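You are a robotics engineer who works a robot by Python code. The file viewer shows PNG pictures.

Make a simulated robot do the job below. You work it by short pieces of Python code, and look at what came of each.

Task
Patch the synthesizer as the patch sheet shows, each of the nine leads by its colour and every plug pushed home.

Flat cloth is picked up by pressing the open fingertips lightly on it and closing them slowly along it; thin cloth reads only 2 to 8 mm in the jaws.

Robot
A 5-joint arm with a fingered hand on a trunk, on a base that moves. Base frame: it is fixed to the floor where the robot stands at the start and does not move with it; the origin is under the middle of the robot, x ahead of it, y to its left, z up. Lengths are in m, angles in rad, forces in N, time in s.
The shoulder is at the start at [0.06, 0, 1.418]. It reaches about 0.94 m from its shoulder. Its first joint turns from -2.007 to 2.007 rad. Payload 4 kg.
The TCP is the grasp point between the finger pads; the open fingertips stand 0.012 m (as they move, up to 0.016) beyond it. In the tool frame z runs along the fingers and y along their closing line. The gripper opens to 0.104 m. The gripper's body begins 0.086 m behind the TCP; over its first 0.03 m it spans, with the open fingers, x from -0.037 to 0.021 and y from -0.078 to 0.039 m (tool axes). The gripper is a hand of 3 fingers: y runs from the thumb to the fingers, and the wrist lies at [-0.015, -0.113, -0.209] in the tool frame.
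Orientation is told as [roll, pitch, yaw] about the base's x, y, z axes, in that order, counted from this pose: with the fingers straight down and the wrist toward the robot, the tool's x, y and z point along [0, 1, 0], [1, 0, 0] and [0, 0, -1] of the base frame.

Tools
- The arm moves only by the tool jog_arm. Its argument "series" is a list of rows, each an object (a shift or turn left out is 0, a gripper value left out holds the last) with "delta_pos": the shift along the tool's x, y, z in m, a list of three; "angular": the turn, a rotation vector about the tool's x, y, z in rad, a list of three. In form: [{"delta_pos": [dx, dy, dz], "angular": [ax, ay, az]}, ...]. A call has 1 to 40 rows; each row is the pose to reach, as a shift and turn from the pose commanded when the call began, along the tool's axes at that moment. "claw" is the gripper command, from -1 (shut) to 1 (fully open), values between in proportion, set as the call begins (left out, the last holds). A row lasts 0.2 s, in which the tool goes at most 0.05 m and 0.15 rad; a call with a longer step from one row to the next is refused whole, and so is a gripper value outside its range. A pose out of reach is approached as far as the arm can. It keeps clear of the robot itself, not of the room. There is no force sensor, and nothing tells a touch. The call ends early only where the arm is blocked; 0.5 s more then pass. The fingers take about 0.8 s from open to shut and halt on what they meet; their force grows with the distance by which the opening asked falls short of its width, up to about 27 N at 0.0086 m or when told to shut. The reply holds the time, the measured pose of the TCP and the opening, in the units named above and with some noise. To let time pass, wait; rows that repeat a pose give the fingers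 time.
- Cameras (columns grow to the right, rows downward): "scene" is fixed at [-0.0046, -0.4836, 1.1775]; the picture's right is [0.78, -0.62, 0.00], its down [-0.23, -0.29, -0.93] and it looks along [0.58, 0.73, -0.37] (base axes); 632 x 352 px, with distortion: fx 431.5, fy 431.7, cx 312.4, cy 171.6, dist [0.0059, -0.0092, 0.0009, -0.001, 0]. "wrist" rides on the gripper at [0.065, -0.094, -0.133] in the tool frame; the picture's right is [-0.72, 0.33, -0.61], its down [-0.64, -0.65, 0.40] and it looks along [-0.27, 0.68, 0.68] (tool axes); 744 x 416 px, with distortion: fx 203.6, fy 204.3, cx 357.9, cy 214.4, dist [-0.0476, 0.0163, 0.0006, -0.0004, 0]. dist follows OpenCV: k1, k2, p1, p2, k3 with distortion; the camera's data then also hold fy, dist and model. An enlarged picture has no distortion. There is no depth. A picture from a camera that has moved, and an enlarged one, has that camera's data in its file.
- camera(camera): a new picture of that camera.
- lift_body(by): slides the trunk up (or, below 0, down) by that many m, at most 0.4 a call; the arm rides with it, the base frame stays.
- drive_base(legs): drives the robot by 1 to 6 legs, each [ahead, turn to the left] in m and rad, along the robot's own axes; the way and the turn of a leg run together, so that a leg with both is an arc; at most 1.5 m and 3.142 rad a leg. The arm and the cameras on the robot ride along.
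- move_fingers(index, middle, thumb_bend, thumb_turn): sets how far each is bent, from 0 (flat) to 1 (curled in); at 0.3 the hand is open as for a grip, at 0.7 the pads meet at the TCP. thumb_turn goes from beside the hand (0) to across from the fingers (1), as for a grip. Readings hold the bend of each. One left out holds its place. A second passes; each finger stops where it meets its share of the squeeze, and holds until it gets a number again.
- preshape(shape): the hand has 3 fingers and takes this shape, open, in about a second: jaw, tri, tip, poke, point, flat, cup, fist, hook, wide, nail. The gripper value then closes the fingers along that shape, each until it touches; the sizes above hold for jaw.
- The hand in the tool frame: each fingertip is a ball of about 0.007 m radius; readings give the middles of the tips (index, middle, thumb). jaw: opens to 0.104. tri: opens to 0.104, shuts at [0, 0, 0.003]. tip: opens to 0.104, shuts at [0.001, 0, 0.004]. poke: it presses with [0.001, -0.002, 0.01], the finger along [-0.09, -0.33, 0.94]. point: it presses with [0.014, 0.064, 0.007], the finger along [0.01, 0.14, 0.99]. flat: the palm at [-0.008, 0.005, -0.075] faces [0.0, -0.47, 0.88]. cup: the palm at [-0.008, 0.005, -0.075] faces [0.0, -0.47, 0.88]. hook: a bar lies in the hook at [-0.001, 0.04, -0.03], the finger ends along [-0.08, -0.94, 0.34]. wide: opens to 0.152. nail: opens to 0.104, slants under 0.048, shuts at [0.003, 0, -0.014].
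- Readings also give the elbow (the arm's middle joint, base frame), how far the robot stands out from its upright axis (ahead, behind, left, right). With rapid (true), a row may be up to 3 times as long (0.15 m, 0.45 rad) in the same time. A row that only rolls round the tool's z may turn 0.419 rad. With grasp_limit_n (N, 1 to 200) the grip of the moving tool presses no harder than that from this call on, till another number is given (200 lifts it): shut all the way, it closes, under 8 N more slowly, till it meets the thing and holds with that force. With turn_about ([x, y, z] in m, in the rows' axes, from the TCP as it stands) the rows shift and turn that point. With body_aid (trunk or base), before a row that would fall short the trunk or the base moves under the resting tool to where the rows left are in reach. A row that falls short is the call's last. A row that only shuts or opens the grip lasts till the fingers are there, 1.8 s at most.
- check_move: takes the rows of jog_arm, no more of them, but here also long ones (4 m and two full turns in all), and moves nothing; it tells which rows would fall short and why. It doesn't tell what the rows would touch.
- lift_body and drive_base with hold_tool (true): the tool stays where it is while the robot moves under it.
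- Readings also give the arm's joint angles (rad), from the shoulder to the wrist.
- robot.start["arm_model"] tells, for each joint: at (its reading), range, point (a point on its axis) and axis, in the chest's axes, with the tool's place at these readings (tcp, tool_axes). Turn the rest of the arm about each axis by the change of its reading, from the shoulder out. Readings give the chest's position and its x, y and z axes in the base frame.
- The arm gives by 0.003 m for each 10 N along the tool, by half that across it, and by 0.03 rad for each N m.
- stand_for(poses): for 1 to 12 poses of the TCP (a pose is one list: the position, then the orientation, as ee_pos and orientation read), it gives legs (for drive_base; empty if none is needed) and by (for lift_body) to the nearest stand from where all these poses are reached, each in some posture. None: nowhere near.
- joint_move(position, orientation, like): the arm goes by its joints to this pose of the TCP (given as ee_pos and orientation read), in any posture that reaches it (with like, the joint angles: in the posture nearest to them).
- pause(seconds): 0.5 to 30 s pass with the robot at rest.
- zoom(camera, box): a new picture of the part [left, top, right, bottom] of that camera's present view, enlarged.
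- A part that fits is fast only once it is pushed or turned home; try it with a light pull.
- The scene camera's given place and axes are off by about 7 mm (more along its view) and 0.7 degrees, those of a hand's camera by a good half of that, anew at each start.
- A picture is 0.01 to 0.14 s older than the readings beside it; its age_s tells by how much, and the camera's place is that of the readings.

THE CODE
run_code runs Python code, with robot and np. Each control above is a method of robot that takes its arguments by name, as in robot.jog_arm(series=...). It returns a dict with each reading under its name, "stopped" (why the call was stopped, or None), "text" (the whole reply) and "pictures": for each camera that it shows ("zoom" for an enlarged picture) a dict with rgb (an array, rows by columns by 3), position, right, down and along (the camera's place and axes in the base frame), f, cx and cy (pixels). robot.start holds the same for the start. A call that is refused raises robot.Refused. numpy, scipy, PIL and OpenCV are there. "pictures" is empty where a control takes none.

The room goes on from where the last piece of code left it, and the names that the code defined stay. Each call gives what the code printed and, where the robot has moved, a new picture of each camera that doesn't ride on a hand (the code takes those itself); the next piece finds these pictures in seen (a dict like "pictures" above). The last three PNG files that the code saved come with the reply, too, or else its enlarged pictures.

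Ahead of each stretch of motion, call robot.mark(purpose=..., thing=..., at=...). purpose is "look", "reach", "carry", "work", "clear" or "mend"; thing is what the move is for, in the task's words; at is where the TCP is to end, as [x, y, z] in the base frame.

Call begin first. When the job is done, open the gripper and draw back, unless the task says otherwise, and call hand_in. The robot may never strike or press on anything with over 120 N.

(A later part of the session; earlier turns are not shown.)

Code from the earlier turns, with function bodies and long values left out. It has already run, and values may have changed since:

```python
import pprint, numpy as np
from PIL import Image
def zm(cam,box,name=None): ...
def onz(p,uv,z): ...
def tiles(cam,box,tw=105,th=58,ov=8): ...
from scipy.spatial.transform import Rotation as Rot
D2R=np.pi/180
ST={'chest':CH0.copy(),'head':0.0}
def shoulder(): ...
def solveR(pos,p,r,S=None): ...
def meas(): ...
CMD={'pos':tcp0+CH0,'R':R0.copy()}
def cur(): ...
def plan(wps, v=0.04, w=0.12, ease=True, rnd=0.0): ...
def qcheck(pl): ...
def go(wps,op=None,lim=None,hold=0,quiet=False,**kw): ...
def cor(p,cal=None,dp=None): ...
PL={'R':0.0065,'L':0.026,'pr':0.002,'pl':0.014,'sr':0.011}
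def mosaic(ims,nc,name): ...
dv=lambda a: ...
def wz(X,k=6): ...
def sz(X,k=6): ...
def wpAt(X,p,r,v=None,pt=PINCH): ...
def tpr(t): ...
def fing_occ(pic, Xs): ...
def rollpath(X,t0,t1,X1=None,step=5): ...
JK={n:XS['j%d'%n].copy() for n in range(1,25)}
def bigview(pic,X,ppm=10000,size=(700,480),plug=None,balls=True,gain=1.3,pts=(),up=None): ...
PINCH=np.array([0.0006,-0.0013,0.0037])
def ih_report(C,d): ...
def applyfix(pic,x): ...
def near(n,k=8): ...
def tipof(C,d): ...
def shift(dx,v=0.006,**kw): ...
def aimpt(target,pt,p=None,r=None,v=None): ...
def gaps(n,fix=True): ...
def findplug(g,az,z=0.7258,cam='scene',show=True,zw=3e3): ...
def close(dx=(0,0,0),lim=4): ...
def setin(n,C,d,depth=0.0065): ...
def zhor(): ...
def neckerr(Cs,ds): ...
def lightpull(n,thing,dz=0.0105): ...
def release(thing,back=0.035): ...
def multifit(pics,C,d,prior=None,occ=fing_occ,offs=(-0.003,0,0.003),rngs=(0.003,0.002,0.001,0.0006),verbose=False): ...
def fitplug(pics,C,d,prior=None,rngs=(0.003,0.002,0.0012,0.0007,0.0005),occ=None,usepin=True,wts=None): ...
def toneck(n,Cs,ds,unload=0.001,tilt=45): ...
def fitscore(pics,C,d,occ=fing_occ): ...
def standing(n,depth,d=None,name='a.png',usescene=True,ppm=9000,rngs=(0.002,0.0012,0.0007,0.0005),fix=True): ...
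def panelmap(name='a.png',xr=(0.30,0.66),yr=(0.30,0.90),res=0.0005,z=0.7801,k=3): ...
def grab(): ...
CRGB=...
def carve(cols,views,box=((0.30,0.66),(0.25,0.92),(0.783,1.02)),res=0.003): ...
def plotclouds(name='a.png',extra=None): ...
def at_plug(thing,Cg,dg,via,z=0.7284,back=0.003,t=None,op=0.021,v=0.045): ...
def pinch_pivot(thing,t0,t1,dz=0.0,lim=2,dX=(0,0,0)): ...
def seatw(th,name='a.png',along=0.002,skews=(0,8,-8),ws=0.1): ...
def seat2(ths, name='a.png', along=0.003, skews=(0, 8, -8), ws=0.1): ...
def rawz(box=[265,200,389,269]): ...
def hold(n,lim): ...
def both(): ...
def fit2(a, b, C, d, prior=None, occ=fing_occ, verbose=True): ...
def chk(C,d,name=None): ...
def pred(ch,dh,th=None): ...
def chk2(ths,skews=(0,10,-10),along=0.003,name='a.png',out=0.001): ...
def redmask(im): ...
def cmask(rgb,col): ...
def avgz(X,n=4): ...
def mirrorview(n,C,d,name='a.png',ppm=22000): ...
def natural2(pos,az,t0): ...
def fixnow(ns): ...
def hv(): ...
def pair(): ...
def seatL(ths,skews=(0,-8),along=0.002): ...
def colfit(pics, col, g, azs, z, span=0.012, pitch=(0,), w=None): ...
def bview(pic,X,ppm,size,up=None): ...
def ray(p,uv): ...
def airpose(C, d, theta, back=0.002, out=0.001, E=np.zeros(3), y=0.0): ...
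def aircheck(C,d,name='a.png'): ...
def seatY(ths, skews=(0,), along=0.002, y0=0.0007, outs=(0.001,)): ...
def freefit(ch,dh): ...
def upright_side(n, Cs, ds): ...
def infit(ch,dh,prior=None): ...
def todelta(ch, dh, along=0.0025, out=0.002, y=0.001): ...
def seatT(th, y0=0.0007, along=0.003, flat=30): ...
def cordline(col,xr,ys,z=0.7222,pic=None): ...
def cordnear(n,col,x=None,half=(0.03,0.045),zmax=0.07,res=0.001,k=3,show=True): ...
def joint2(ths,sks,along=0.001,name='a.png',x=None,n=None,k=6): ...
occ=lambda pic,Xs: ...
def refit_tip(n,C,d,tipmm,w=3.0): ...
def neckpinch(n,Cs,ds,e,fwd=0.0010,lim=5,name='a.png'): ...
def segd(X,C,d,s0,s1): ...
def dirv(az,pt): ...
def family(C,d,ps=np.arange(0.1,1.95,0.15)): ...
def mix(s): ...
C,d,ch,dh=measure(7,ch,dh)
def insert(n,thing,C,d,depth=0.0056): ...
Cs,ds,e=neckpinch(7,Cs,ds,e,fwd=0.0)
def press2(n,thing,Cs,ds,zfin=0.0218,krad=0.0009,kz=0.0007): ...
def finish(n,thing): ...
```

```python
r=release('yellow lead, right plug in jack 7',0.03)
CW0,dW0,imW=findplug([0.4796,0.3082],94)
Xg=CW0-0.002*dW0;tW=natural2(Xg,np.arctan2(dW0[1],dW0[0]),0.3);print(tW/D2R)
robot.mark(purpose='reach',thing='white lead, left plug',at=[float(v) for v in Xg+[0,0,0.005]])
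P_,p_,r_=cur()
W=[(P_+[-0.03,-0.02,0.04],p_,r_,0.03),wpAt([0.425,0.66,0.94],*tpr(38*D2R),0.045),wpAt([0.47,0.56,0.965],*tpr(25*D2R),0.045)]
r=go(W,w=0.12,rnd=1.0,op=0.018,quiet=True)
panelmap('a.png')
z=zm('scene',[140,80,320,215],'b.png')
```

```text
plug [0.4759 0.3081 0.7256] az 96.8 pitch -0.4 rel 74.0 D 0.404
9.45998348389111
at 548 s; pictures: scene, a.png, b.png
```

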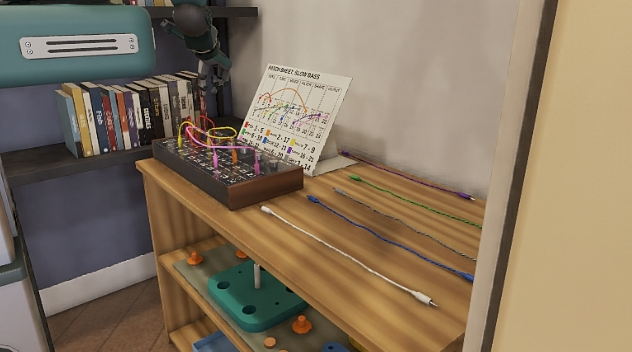

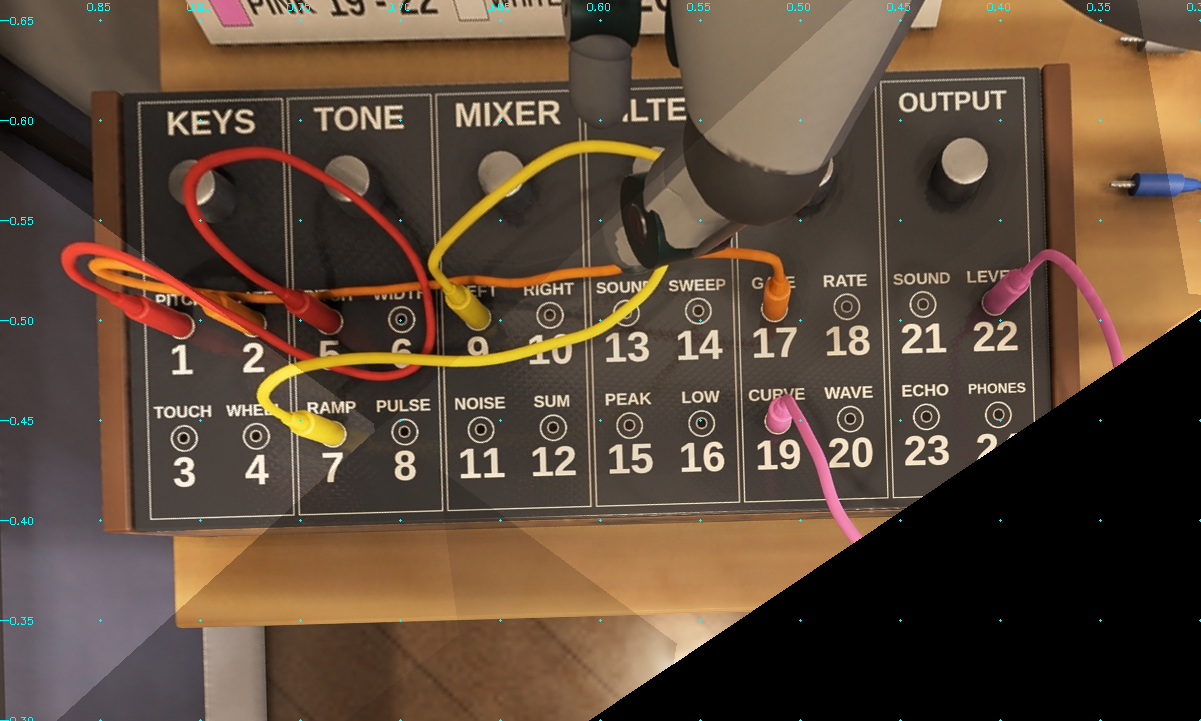

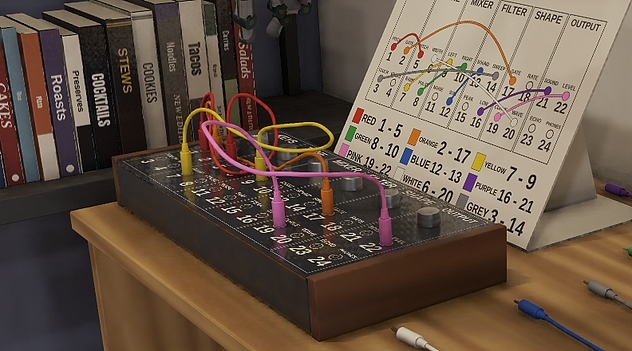

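```python
def snapcords(cols=('red','yellow','orange','pink'),name='a.png',fix=True):
    x=fixnow([m for m in JK]) if fix else np.zeros(6)
    vw=[cor(p) for p in tiles('wrist',[0,0,744,416],tw=248,th=139,ov=0)]
    if fix: vw=[applyfix(p,x) for p in vw]
    vs=[sz(np.array([0.48,0.72,0.84]),5),sz(np.array([0.47,0.52,0.85]),5),sz(np.array([0.55,0.52,0.83]),5)]
    carve(list(cols),[vw,vs],res=0.002,box=((0.34,0.64),(0.34,0.86),(0.782,0.96)));plotclouds(name)
print(CRGB.keys());snapcords()
```

```text
dict_keys(['pink', 'orange', 'purple', 'blue', 'green', 'yellow', 'red', 'white', 'grey'])
panelfix [3, 4, 6, 8, 10, 11, 12, 14, 15, 16, 18, 20, 21, 23, 24] mm/mrad [ 2.4482 -2.2955 -2.8926 -0.5795  1.0143 -0.3286] rms 0.058561124849349847
at 548 s; pictures: a.png
```

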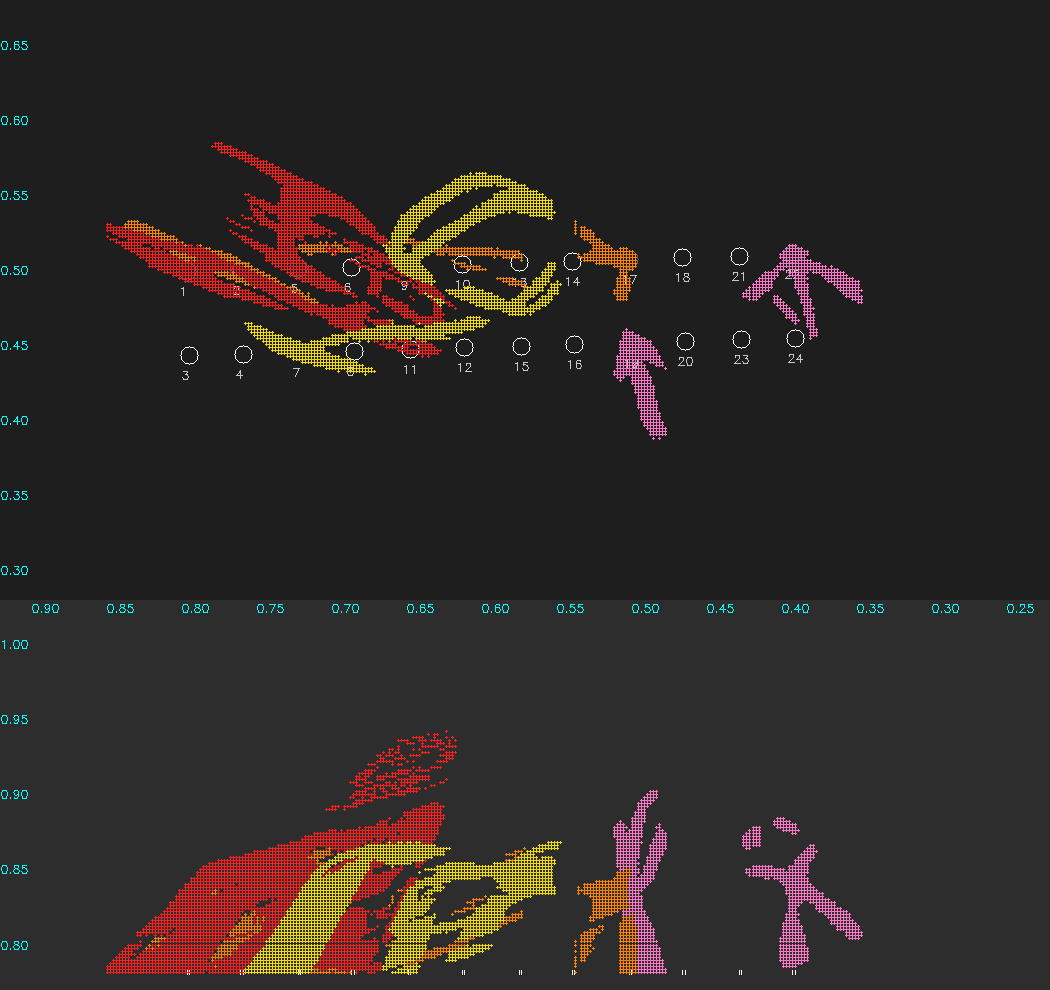

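```python
def flatfit(C,d,z=0.7258,azs=(0,),name='a.png',x=None):
    P,R=meas();ST['P'],ST['R']=P,R
    if x is not None: ST['P'],ST['R']=P+x[:3],Rot.from_rotvec(x[3:]).as_matrix()@R
    a=wz(C,6);a=a if x is None else applyfix(a,x);az0=np.arctan2(d[1],d[0])/D2R;res=[]
    for da in azs:
        C1,d1=multifit([a],np.r_[C[:2],z],dv(az0+da),prior=lambda C,d:[(C[2]-z)*3e4,d[2]*300]);res.append((fitscore([a],C1,d1),C1,d1))
    s,C,d=max(res,key=lambda t:t[0]);print('flat %.2f'%s,C,'az %.1f'%(np.arctan2(d[1],d[0])/D2R),end=' ');ch,dh=ih_report(C,d)
    if name: mosaic([bigview(p,C,8000,(620,460),plug=(C,d)) for p in (a,sz(C))],2,name)
    return C,d
Xg=CW0-0.002*dW0;Xg[2]=0.7435
W=[wpAt([0.485,0.40,0.935],*tpr(15*D2R),0.045),wpAt([0.478,0.315,0.83],*tpr(tW),0.045),wpAt(Xg,*tpr(tW),0.02)]
r=go(W,w=0.12,rnd=1.0,quiet=True,hold=1)
CW0,dW0=flatfit(CW0,dW0)
```

```text
flat 0.95 [0.4759 0.3063 0.7258] az 97.0 in hand: theta 80.7 skew -0.1 along 0.7 out 19.1 y 0.8
at 551 s; pictures: scene, a.png
```

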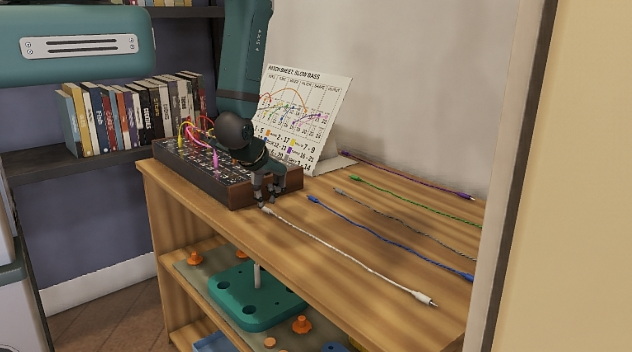

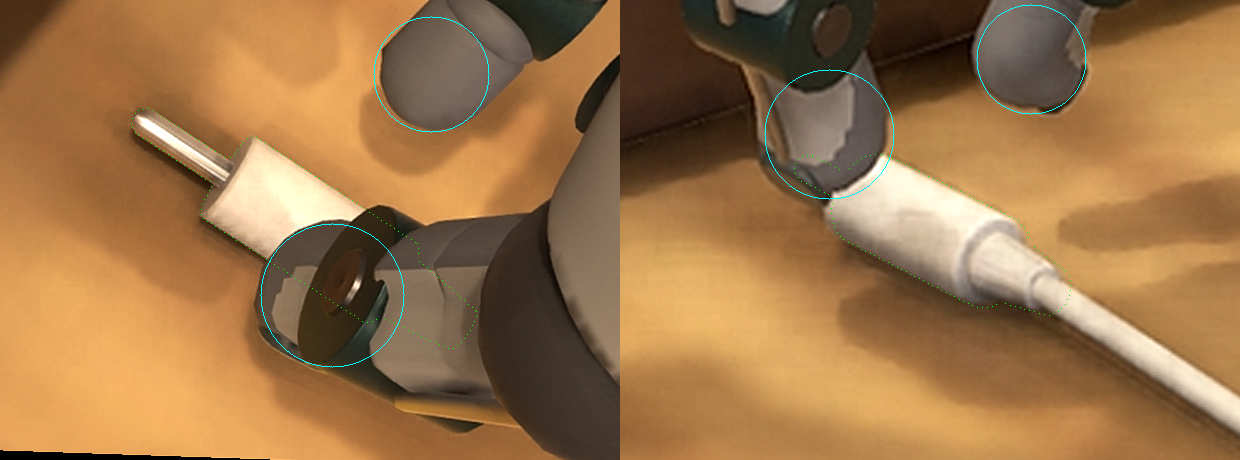

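```python
def flatpinch(C,d,z=0.7268,back=0.002):
    Ec=ST['P']-CMD['pos'];Xg=C-back*d;Xg[2]=z;Xg=Xg-Ec;t=natural2(Xg,np.arctan2(d[1],d[0]),0.2)
    r=go([wpAt(Xg+[0,0,0.008],*tpr(t),0.012),wpAt(Xg,*tpr(t),0.006)],quiet=True);r=close(lim=2);return t
tW=flatpinch(CW0,dW0)
C,d=flatfit(CW0,dW0);print(ST['P']+ST['R']@PINCH)
```

```text
t 554.1 stopped None open 0.01 bend [0.66, 0.95, 0.66, 1.0] chest [0.0438, 0.1542, 1.2807]
 cmd [0.4763 0.3048 0.7294] meas [0.4762 0.3054 0.7323] err mm [-0.0706  0.5187  2.94  ] rot mrad [ 0.0217 -0.212  -0.3416] ee-meas [-1.0812  0.1358 -0.6317]
 tips [[0.0011, 0.011, 0.0037], [-0.0082, -0.0042, -0.0513], [0.0002, -0.0119, 0.0026]]
flat 0.96 [0.4768 0.3073 0.7258] az 95.8 in hand: theta 80.7 skew 1.1 along 0.7 out 3.0 y 2.1
[0.4747 0.3064 0.7288]
at 554 s; pictures: scene, a.png
```

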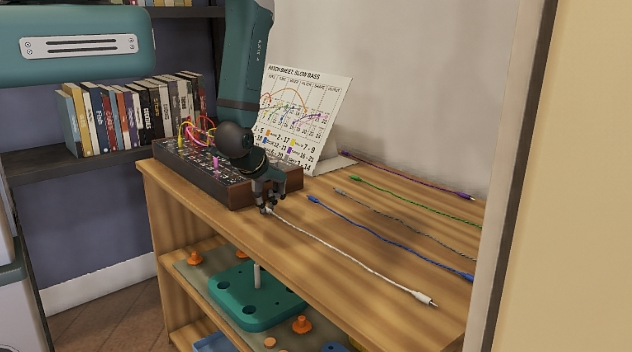

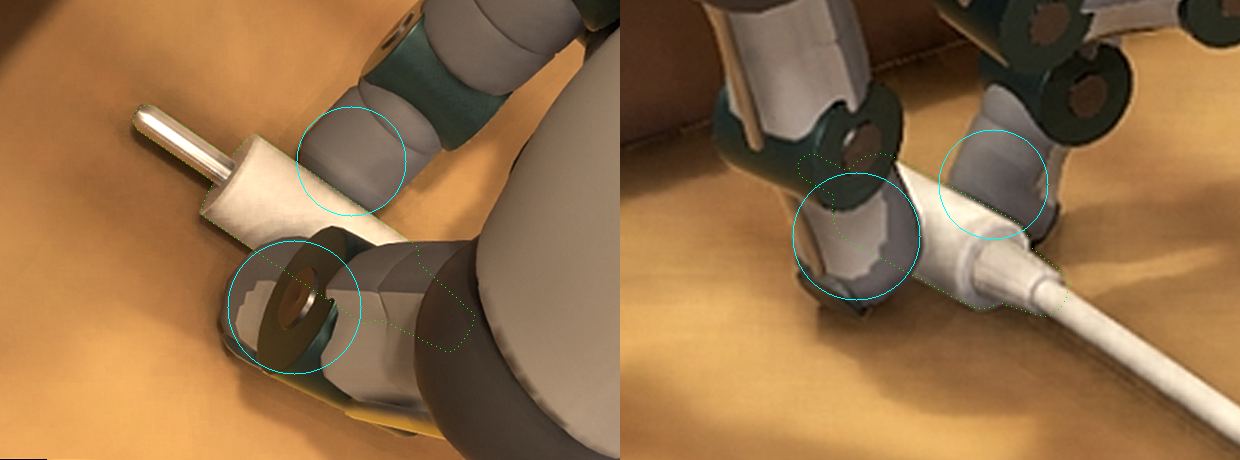

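```python
KN=np.array([0.5662,0.422,0.7961]);Ec=np.array([0.0010,-0.0020,-0.0012])
X0=CMD['pos']+CMD['R']@PINCH
Xk=KN+0.0255*dv(92);Xk[2]=0.815;Xk=Xk-Ec;tk=natural2(Xk,92*D2R,0.5);print(tk/D2R)
pts=[(X0+[0,0,0.012],tW,0.008),(X0+[0.012,0.005,0.05],tW+3*D2R,0.02),(np.array([0.525,0.35,0.812]),tW+0.45*(tk-tW),0.025),(np.array([0.558,0.41,0.826]),tW+0.8*(tk-tW),0.025),(Xk+[0,0,0.008],tk,0.02),(Xk,tk,0.008)]
W=[wpAt(X,*tpr(t),v) for X,t,v in pts]
robot.mark(purpose='carry',thing='white lead, left plug propped for a steeper grip',at=[float(v) for v in W[-1][0]-[0,0,0.022]])
r=go(W,op=0,lim=2,w=0.08,rnd=0.7,hold=1,quiet=True);print(r['t'],r['opening'],r['fingertips'])
x=fixnow(near(21,8))
C,d,ch,dh=joint2([72,84],[0,-10],along=0.001,x=x);print(C,np.arctan2(d[1],d[0])/D2R,np.arcsin(d[2])/D2R,'neck end',C-0.0237*d)
```

```text
23.084680770343205
557.2 0.0058 [[0.001, 0.0103, 0.0048], [-0.0082, -0.0042, -0.0513], [0.0002, -0.0119, 0.0026]]
panelfix [21, 18, 20] mm/mrad [ 0.4487 -2.1673 -1.9371 -0.4332 -0.489   0.5153] rms 0.017227945288823047
scores [1.52, 1.51, 1.4, 1.27] d [-0.0348  0.974   0.2237] in hand: theta 79.9 skew -0.3 along 1.3 out 2.2 y 0.3
[0.5637 0.4507 0.8136] 92.04730547881225 12.926610117741731 neck end [0.5646 0.4276 0.8083]
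at 557 s; pictures: scene, a.png
```

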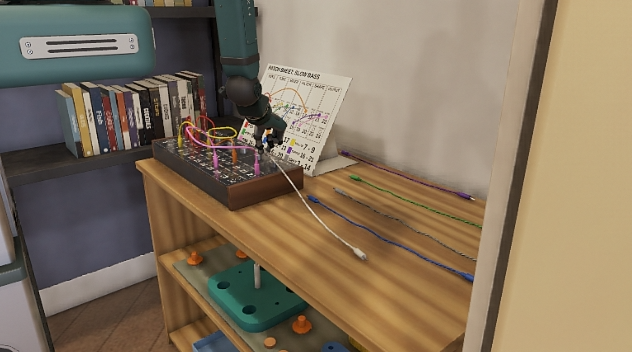

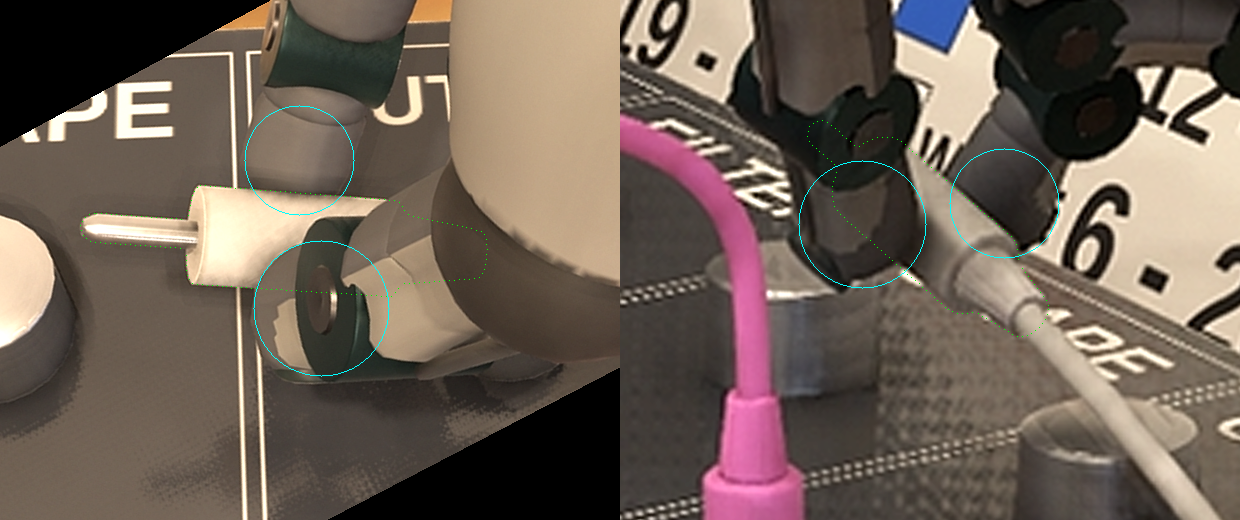

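```python
Xv=ST['P']+ST['R']@PINCH+[0,0,-0.006];vb=bview(sz(Xv),Xv,8000,(620,520),up=[0,0,1])
print('knob from scene',onz(vb,(1108-620,430),0.7961),'next',onz(vb,(790-620,265),0.7961))
```

```text
knob from scene [0.5688 0.4157 0.7961] next [0.5677 0.4905 0.7961]
at 557 s; pictures: 2893_zoom.png
```

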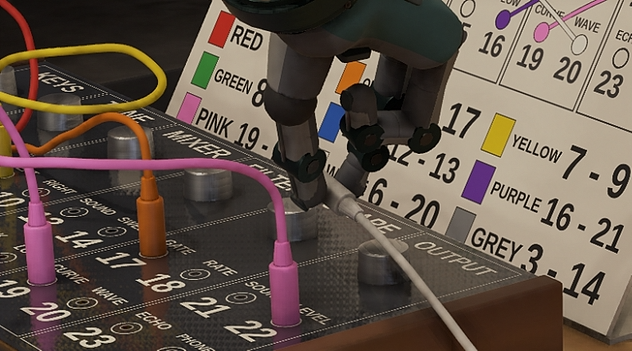

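```python
KN=np.array([0.5683,0.418,0.7961])
Ec=ST['P']-CMD['pos'];Xc=KN+0.0265*dv(92);Xc[2]=0.7955;Xc=Xc-Ec;X0=CMD['pos']+CMD['R']@PINCH
r=go([wpAt(np.r_[Xc[:2],X0[2]-0.006],*tpr(tk),0.007),wpAt(Xc,*tpr(tk+1*D2R),0.005)],op=0,lim=2,quiet=True);print(r['t'],r['opening'],r['fingertips'])
r=shift([0,0,-0.0035],v=0.003,op=0.015,lim=4,hold=1,quiet=True);print(r['t'],r['opening'],r['fingertips'])
x=fixnow(near(21,8))
C,d,ch,dh=joint2([44,56],[0,-12],along=0.001,x=x);print(C,np.arctan2(d[1],d[0])/D2R,np.arcsin(d[2])/D2R,ST['P']+ST['R']@PINCH)
```

```text
558.7 0.0059 [[0.0013, 0.0082, 0.0048], [-0.0082, -0.0042, -0.0513], [0.0002, -0.0119, 0.0026]]
560.4 0.0132 [[-0.0002, 0.0153, 0.0048], [-0.0077, -0.0043, -0.0473], [0.0008, -0.0154, 0.0033]]
panelfix [21, 18] mm/mrad [ 0.0347  0.0175 -1.4926 -0.0832 -0.3167 -0.1191] rms 0.02233647808038195
scores [0.75, 0.69, 0.68, 0.58] d [-0.1454  0.9593  0.2419] in hand: theta 80.3 skew -7.9 along 0.5 out -1.9 y 0.7
[0.5666 0.4453 0.7935] 98.62012335444905 13.997677115853715 [0.566  0.4452 0.7915]
at 560 s; pictures: scene, a.png
```

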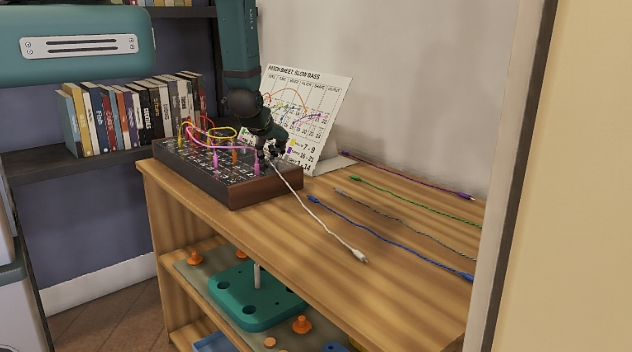

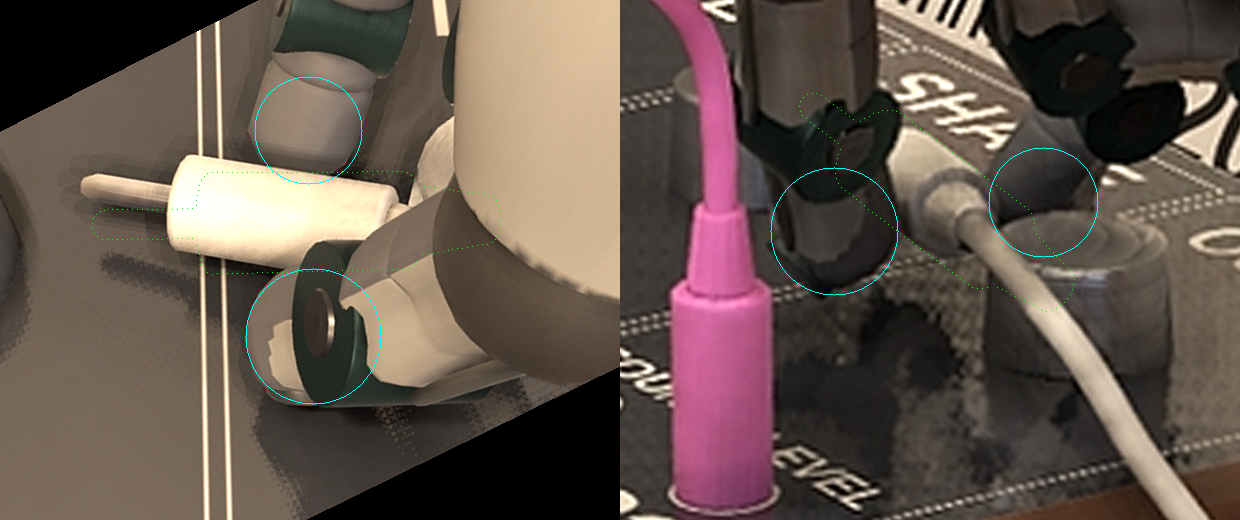

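```python
Xv=ST['P']+ST['R']@PINCH+[0,0,-0.006];a=applyfix(wz(Xv),x);b=sz(Xv)
va=bview(a,Xv,8000,(620,520),up=[0,0,1]);vb=bview(b,Xv,8000,(620,520),up=[0,0,1])
res=[]
for z in (0.792,0.795,0.798):
  for pt in (-5,-14):
    T=onz(va,(82,183),z+0.0262*np.sin(pt*D2R));Q=onz(va,(395,235),z-0.0127*np.sin(pt*D2R));d0=(T-Q)/np.linalg.norm(T-Q)
    C1,d1=fitplug([a,b],T-0.0262*d0,d0,occ=fing_occ);res.append((fitscore([a],C1,d1)+fitscore([b],C1,d1),C1,d1))
    print(round(res[-1][0],2),C1,'az %.1f pitch %.1f'%(np.arctan2(d1[1],d1[0])/D2R,np.arcsin(d1[2])/D2R))
s,C,d=max(res,key=lambda t:t[0]);ch,dh=ih_report(C,d);print('neck end',C-0.0237*d)
mosaic([bigview(p,Xv,8000,(620,520),plug=(C,d),up=[0,0,1]) for p in (a,b)],2,'a.png')
```

```text
1.79 [0.5672 0.4486 0.7934] az 73.4 pitch -7.0
1.79 [0.5672 0.4486 0.7934] az 73.4 pitch -7.0
1.79 [0.5672 0.4486 0.7934] az 73.4 pitch -7.0
1.79 [0.5672 0.4486 0.7934] az 73.4 pitch -7.0
1.79 [0.5672 0.4486 0.7934] az 73.4 pitch -7.0
1.37 [0.5637 0.4482 0.7987] az 70.6 pitch -10.5
in hand: theta 58.8 skew 17.0 along 3.4 out -2.4 y 0.3
neck end [0.5605 0.4261 0.7963]
at 560 s; pictures: a.png
```

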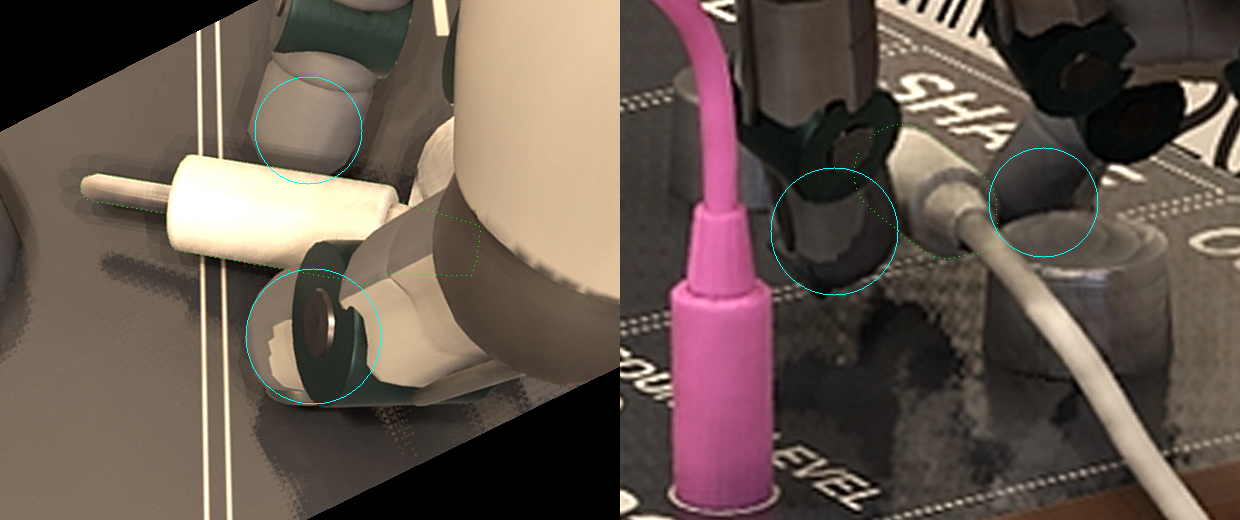

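```python
Ec=ST['P']-CMD['pos']
tg=natural2(C,np.arctan2(d[1],d[0]),0.6);print(tg/D2R)
tg=min(tg,41*D2R);pg,rg=tpr(tg);Rg=solveR(C,pg,rg)[0];dh_=Rg.T@d;n_=np.cross(dh_,[0,1,0]);n_/=np.linalg.norm(n_);n_*=np.sign(n_[2])
wg=wpAt(C-Ec,pg,rg,pt=PINCH+0.002*dh_-0.0007*n_+[0,0.0005,0]);print(np.arctan2(dh_[0],dh_[2])/D2R,np.arcsin(dh_[1])/D2R)
robot.mark(purpose='reach',thing='white lead, left plug, steeper grip',at=[float(v) for v in wg[0]])
r=go([wg],w=0.08,v=0.005,hold=1,quiet=True)
x=fixnow(near(21,8));a=applyfix(wz(C),x);b=sz(C)
C,d=multifit([a,b],C,d);print(C,np.arctan2(d[1],d[0])/D2R,np.arcsin(d[2])/D2R,fitscore([a],C,d),fitscore([b],C,d));ch,dh=ih_report(C,d)
mosaic([bigview(p,C,8000,(620,520),plug=(C,d)) for p in (a,b)],2,'a.png')
```

```text
49.60826441616099
41.938981292390416 4.3007998363069895
panelfix [21, 18] mm/mrad [-0.2285 -1.0813 -1.7551 -0.2095 -0.3422 -0.0606] rms 0.02190115847016524
[0.5592 0.442  0.8023] 88.7307459905802 10.998053885921367 0.3633094155405145 0.5360099950988596
in hand: theta 60.2 skew -11.3 along -3.2 out -9.8 y -6.6
at 562 s; pictures: scene, a.png
```

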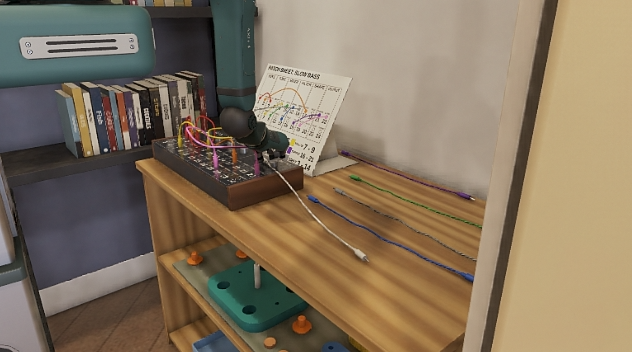

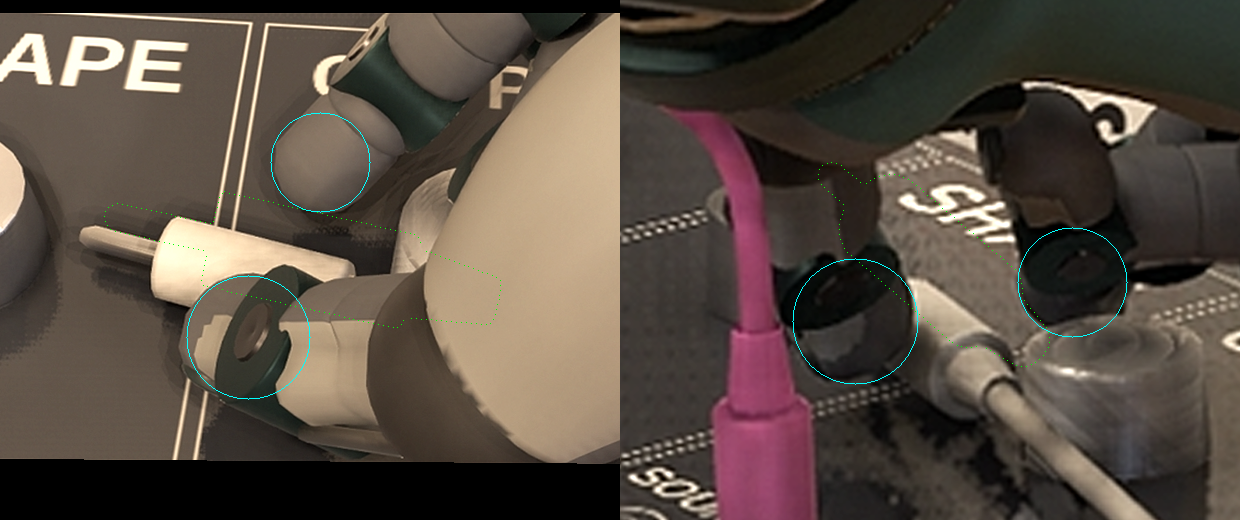

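```python
C0=C.copy();va=bview(a,C0,8000,(620,520));vb=bview(b,C0,8000,(620,520))
res=[]
for z in (0.786,0.789):
  for pt in (0,-6):
    T=onz(va,(82,236),z+0.0262*np.sin(pt*D2R));Q=onz(va,(155,255),z+0.0127*np.sin(pt*D2R));d0=dirv(73,pt)
    C1,d1=fitplug([a,b],T-0.0262*d0,d0,occ=fing_occ);res.append((fitscore([a],C1,d1)+fitscore([b],C1,d1),C1,d1))
    print(round(res[-1][0],2),C1,'az %.1f pitch %.1f'%(np.arctan2(d1[1],d1[0])/D2R,np.arcsin(d1[2])/D2R))
s,C,d=max(res,key=lambda t:t[0]);ch,dh=ih_report(C,d);print('neck end',C-0.0237*d)
mosaic([bigview(p,C,8000,(620,520),plug=(C,d)) for p in (a,b)],2,'a.png')
z=zm('scene',[230,130,400,270],'b.png')
```

```text
1.84 [0.5655 0.4515 0.7866] az 77.5 pitch -2.6
1.84 [0.5655 0.4515 0.7866] az 77.5 pitch -2.6
1.87 [0.5655 0.4515 0.7866] az 77.5 pitch -2.5
1.84 [0.5655 0.4515 0.7866] az 77.5 pitch -2.6
in hand: theta 46.5 skew -0.2 along 4.7 out 6.7 y -1.8
neck end [0.5604 0.4284 0.7876]
at 562 s; pictures: a.png, b.png
```

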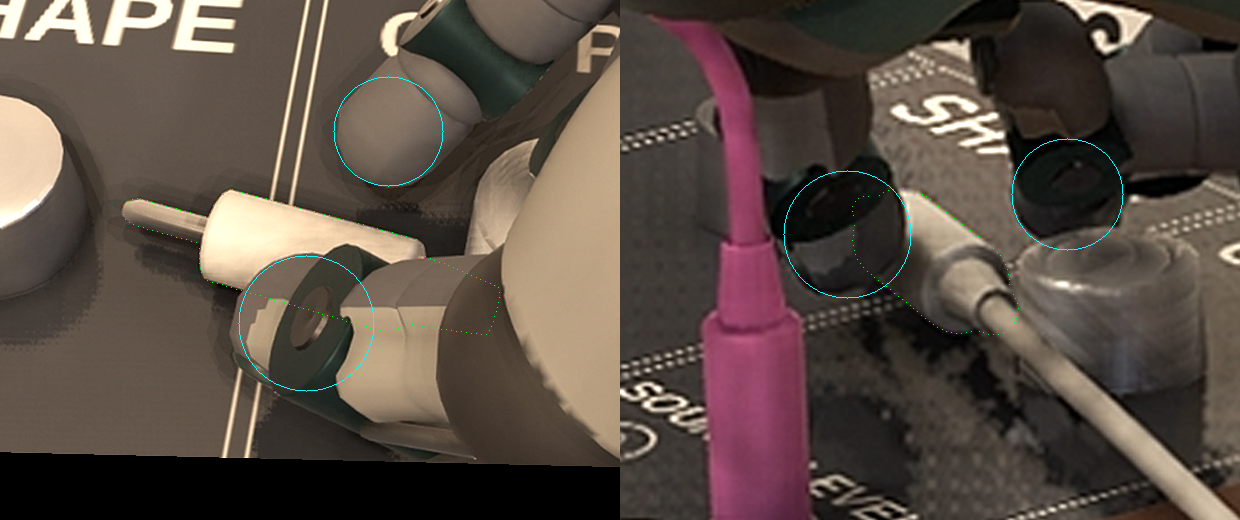

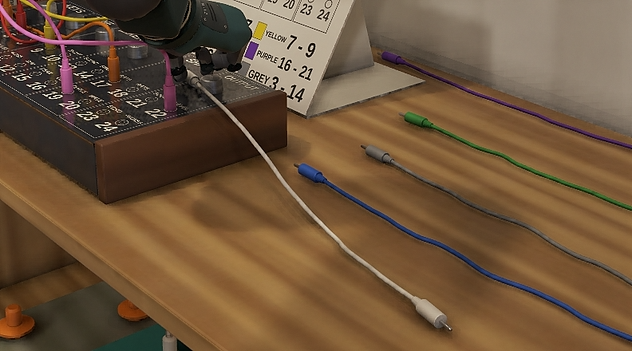

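```python
Ec=ST['P']-CMD['pos'];print(Ec)
Xg=C-0.002*d;Xg[2]=0.7873;Xg=Xg-Ec;tg=42*D2R
robot.mark(purpose='mend',thing='white lead, left plug back on its prop',at=[float(v) for v in Xg])
X0=CMD['pos']+CMD['R']@PINCH
r=go([wpAt(np.r_[Xg[:2],X0[2]-0.001],*tpr(tg),0.005),wpAt(Xg,*tpr(tg),0.005)],quiet=True)
r=close(lim=2)
x=fixnow(near(21,8));a=applyfix(wz(C),x);b=sz(C)
C,d=multifit([a,b],C,d);print(C,np.arctan2(d[1],d[0])/D2R,np.arcsin(d[2])/D2R,fitscore([a],C,d),fitscore([b],C,d));ch,dh=ih_report(C,d);print(ST['P']+ST['R']@PINCH)
mosaic([bigview(p,C,8000,(620,520),plug=(C,d)) for p in (a,b)],2,'a.png')
```

```text
[-0.     -0.0008 -0.0014]
t 564.6 stopped None open 0.0059 bend [0.66, 0.95, 0.68, 1.0] chest [0.0439, 0.1543, 1.2806]
 cmd [0.5649 0.4478 0.7915] meas [0.5633 0.4491 0.7925] err mm [-1.6121  1.3445  1.0191] rot mrad [ 1.3299  2.3548 -0.8178] ee-meas [ 1.1489 -0.3477  0.7668]
 tips [[0.0016, 0.0108, 0.0039], [-0.0075, -0.0039, -0.0503], [-0.0002, -0.0111, 0.0023]]
panelfix [21, 18] mm/mrad [ 1.6811 -2.0978 -1.4961 -0.2413 -0.3701  0.1423] rms 0.02356330521502986
[0.5655 0.4517 0.7866] 77.85231232925106 -0.8094021450742579 0.9488582510414929 0.9255714887266241
in hand: theta 47.1 skew -0.7 along 1.7 out 2.1 y 0.9
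[0.5643 0.4502 0.7887]
at 565 s; pictures: scene, a.png
```

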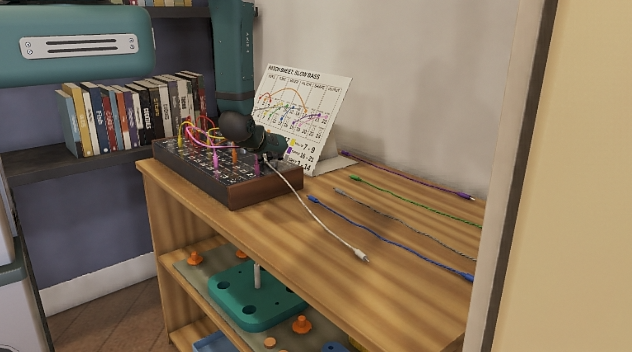

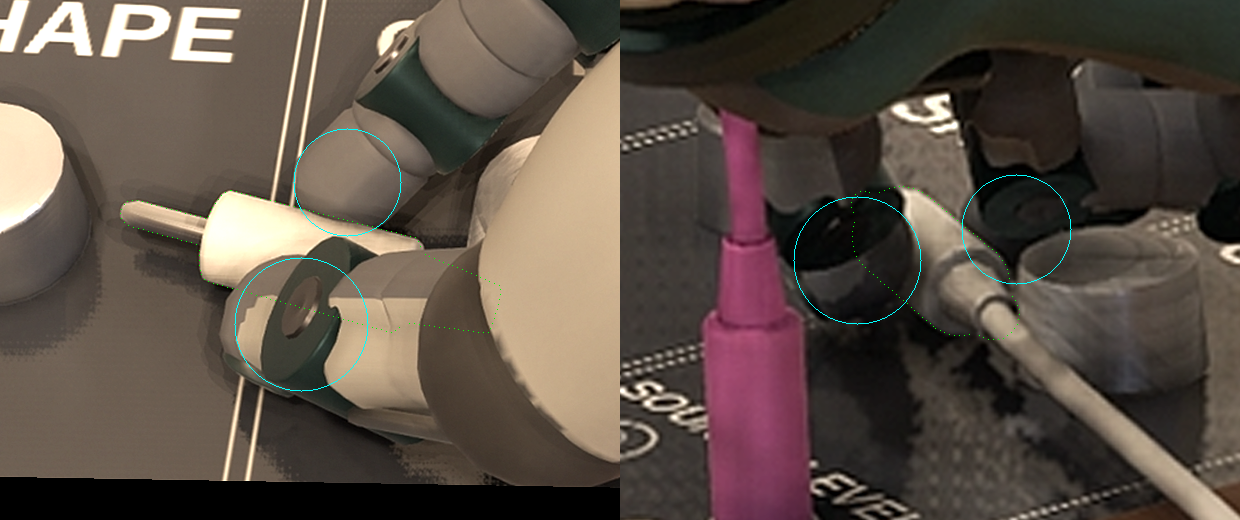

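```python
Ec=np.array([0.0,-0.0008,-0.0014]);X0=CMD['pos']+CMD['R']@PINCH
Xc=KN+0.0245*dv(75)+[0.0008,0,0];Xc[2]=0.8005;Xc=Xc-Ec;tc=44*D2R;print(Xc,natural2(Xc,76*D2R,0.7)/D2R)
r=go([wpAt(X0+[0,0,0.020],*tpr(tg),0.008),wpAt(Xc+[0,0,0.006],*tpr(tc),0.008),wpAt(Xc,*tpr(tc),0.004)],op=0,lim=2,hold=1,quiet=True);print(r['t'],r['opening'],r['fingertips'])
x=fixnow(near(21,8));C0=ST['P']+ST['R']@ch;a=applyfix(wz(C0),x);b=sz(C0)
C,d=multifit([a,b],C0,ST['R']@dh);print(C,np.arctan2(d[1],d[0])/D2R,np.arcsin(d[2])/D2R,fitscore([a],C,d),fitscore([b],C,d));ch,dh=ih_report(C,d);print(ST['P']+ST['R']@PINCH,'neck end',C-0.0237*d)
mosaic([bigview(p,C,8000,(620,520),plug=(C,d),pts=[KN]) for p in (a,b)],2,'a.png')
```

```text
[0.5754 0.4425 0.8019] 42.29150709875083
566.3 0.0058 [[0.0016, 0.0108, 0.0039], [-0.0075, -0.0039, -0.0503], [-0.0002, -0.0111, 0.0023]]
panelfix [21, 18] mm/mrad [ 0.1489 -0.6371 -2.0718 -0.3593 -0.474  -0.04  ] rms 0.02757170670764581
[0.576  0.4446 0.7992] 78.59864775034465 -0.33048003357738126 0.7979775065955518 0.9316713320791085
in hand: theta 45.6 skew -3.7 along 2.0 out 2.3 y 1.2
[0.5745 0.4429 0.8015] neck end [0.5714 0.4214 0.7994]
at 566 s; pictures: scene, a.png
```

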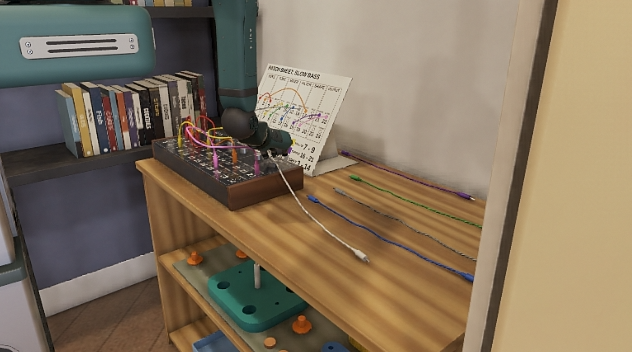

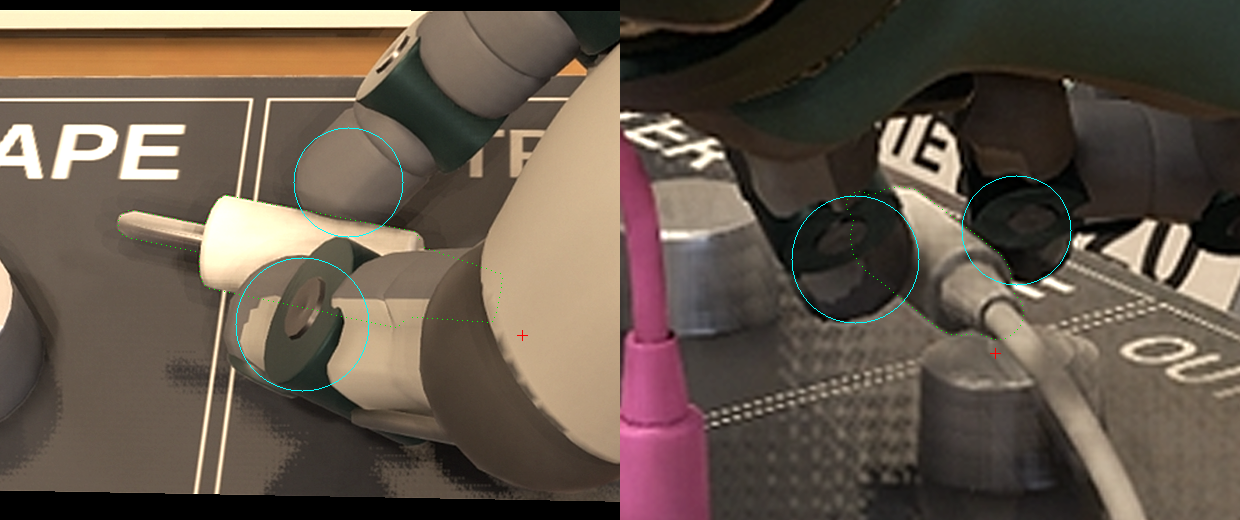

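```python
KN=np.array([0.570,0.420,0.7945])
r=shift([0,0,-0.0025],v=0.003,quiet=True)
r=shift([0.0005,0,-0.0035],v=0.002,op=0.014,lim=4,hold=1,quiet=True);print(r['t'],r['opening'],r['fingertips'])
x=fixnow(near(21,8));a=applyfix(wz(C),x);b=sz(C)
res=[]
for z,pt in ((0.797,0),(0.794,-9),(0.790,-18)):
  for az in (72,82):
    C1,d1=fitplug([a,b],np.r_[C[:2],z],dirv(az,pt),occ=fing_occ);res.append((fitscore([a],C1,d1)+fitscore([b],C1,d1),C1,d1))
    print(round(res[-1][0],2),C1,'az %.1f pitch %.1f'%(np.arctan2(d1[1],d1[0])/D2R,np.arcsin(d1[2])/D2R))
s,C,d=max(res,key=lambda t:t[0]);ch,dh=ih_report(C,d);print('neck end',C-0.0237*d)
mosaic([bigview(p,C,8000,(620,520),plug=(C,d),pts=[KN]) for p in (a,b)],2,'a.png')
```

```text
568.7 0.0123 [[0.0002, 0.0147, 0.0043], [-0.0082, -0.0039, -0.0466], [0.0003, -0.0153, 0.003]]
panelfix [21, 18] mm/mrad [ 0.2623 -1.5842 -1.6017 -0.3261 -0.4049  0.1907] rms 0.019383918376184174
1.8 [0.5765 0.4461 0.799 ] az 77.3 pitch 0.4
1.79 [0.5765 0.4461 0.799 ] az 77.3 pitch 0.4
0.81 [0.5859 0.4487 0.7872] az 78.4 pitch -8.2
1.61 [0.5769 0.4456 0.7984] az 73.7 pitch -4.7
0.75 [0.5752 0.4432 0.7911] az 83.9 pitch -7.2
0.7 [0.5784 0.4444 0.7891] az 87.9 pitch -10.4
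in hand: theta 46.4 skew -2.4 along 3.2 out -3.7 y 0.2
neck end [0.5713 0.423  0.7989]
at 569 s; pictures: scene, a.png
```

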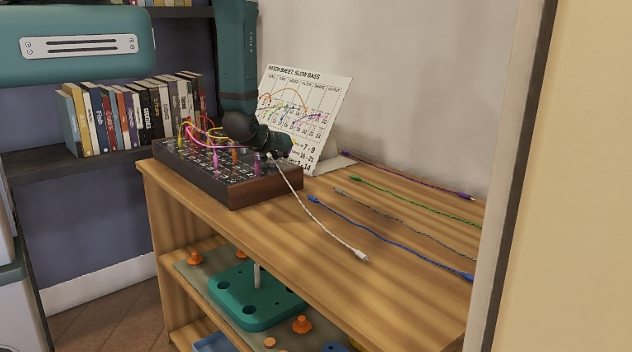

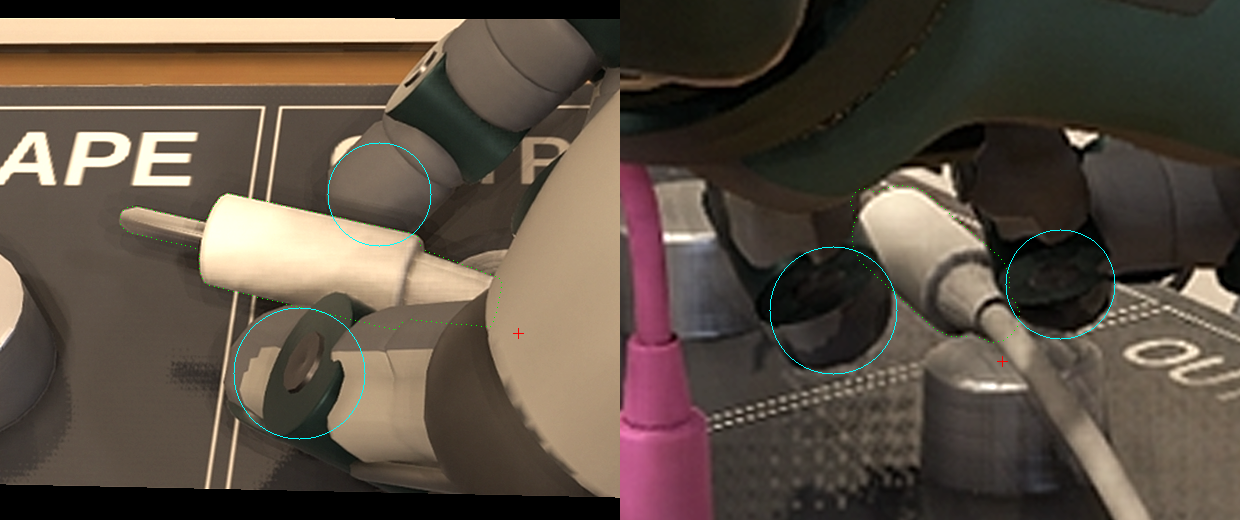

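```python
def seatpose(C,d,p,r,along=0.002,out=-0.0008,y=0.0005):
    Ec=ST['P']-CMD['pos'];Q=ST['R']@CMD['R'].T;Rg=Q@solveR(C,p,r)[0];dh_=Rg.T@d;n_=np.cross(dh_,[0,1,0]);n_/=np.linalg.norm(n_);n_*=np.sign(n_[2])
    print('planned theta %.1f skew %.1f'%(np.arctan2(dh_[0],dh_[2])/D2R,np.arcsin(dh_[1])/D2R))
    return aimpt(C,PINCH+along*dh_+out*n_+[0,y,0],p,r)
wg=seatpose(C,d,*tpr(47.5*D2R))
robot.mark(purpose='reach',thing='white lead, left plug, deep grip',at=[float(v) for v in wg[0]])
r=go([wg],v=0.003,w=0.06,quiet=True);r=close(lim=2)
C_,d_,ch_,dh_,im=seatY([43*D2R],skews=(-5,),along=0.002,outs=(-0.001,))
x=fixnow(near(21,8));a=applyfix(wz(C),x);b=sz(C)
C,d=multifit([a,b],C,d);print(C,np.arctan2(d[1],d[0])/D2R,np.arcsin(d[2])/D2R,fitscore([a],C,d),fitscore([b],C,d));ch,dh=ih_report(C,d)
mosaic([im,bigview(b,C,9000,(620,420),plug=(C,d))],2,'a.png')
```

```text
planned theta 42.9 skew -3.6
t 571.2 stopped None open 0.0052 bend [0.65, 0.95, 0.67, 1.0] chest [0.044, 0.1543, 1.2806]
 cmd [0.5754 0.4409 0.8013] meas [0.5762 0.4411 0.8011] err mm [ 0.8236  0.1389 -0.1767] rot mrad [-3.1014  3.7112  0.6089] ee-meas [-2.0899  0.2152  0.2554]
 tips [[0.0017, 0.0117, 0.005], [-0.0078, -0.0036, -0.0498], [0.0001, -0.0121, 0.0022]]
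score 0.85 in hand: theta 43.0 skew -6.5 along 2.2 out -0.3 y 0.8
panelfix [21, 18] mm/mrad [-0.5231 -0.356  -1.0729 -0.3055 -0.2364  0.468 ] rms 0.01606896338839207
[0.5759 0.4459 0.799 ] 79.15422884816033 -0.6219390368121024 0.8445018128222352 0.9125368742771521
in hand: theta 42.1 skew -5.9 along 1.9 out -1.0 y 0.2
at 571 s; pictures: scene, a.png
```

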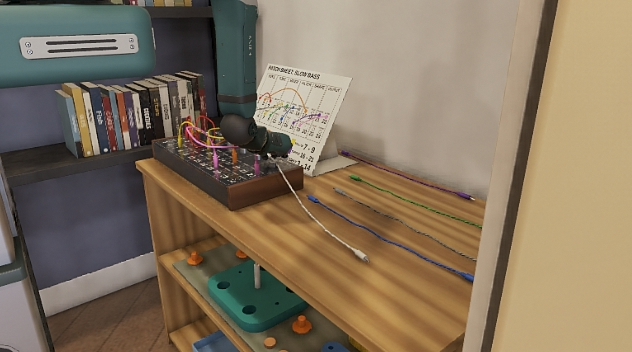

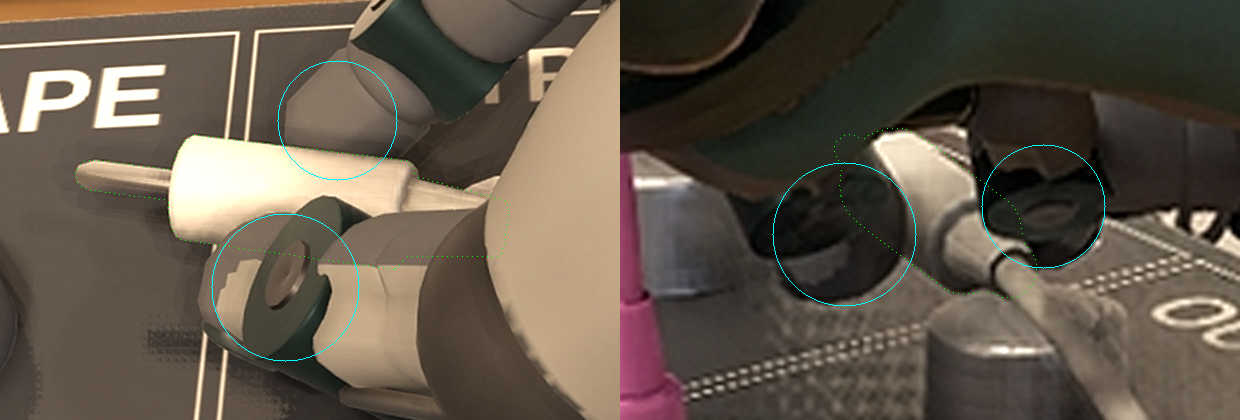

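```python
robot.mark(purpose='carry',thing='white lead, left plug to jack 6',at=[float(v) for v in JK[6]+[0,0,0.045]])
X0=CMD['pos']+CMD['R']@PINCH;t0=47.5*D2R;t1=-47*D2R
Xa=X0+[0,0.002,0.008];Xm=np.array([0.582,0.465,0.826]);Xe=np.array([0.586,0.51,0.850])
W=[wpAt(Xa,*cur()[1:],0.008)]+rollpath(Xa,t0,0.0,Xm)+rollpath(Xm,0.0,t1,Xe)+[wpAt([0.585,0.60,0.868],*tpr(t1),0.025),wpAt([0.57,0.665,0.876],*tpr(t1),0.025),wpAt([0.53,0.690,0.880],*tpr(t1),0.022),wpAt([0.503,0.698,0.868],*tpr(t1),0.015)]
pl=plan(W,v=0.03,w=0.11,rnd=0.7);print(len(pl),qcheck(pl))
r=go(W,op=0,lim=5,v=0.03,w=0.11,rnd=0.7,hold=1,quiet=True);print(r['t'],r['opening'],r['fingertips'])
Image.fromarray(robot.camera(camera='wrist')['pictures']['wrist']['rgb']).resize((1488,832),Image.LANCZOS).save('c.png')
x=fixnow(near(6,9))
C,d,ch,dh=joint2([44,54],[-4,6],along=0.002,x=x,n=6)
```

```text
36 []
579.1 0.0067 [[0.001, 0.0095, 0.0038], [-0.0089, -0.0023, -0.0554], [0.0011, -0.0122, 0.0029]]
panelfix [6, 8, 11, 10, 12] mm/mrad [ 2.5987 -3.0406 -0.8523 -0.8263  1.0215 -1.5464] rms 0.060363314425459516
scores [1.85, 1.84, 1.84, 0.85] d [-0.0427  0.0716 -0.9965] in hand: theta 48.5 skew 4.4 along 2.9 out -0.9 y 0.3
tip-jack [ 1.5116  1.9091 57.7108]
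at 579 s; pictures: scene, c.png, a.png
```

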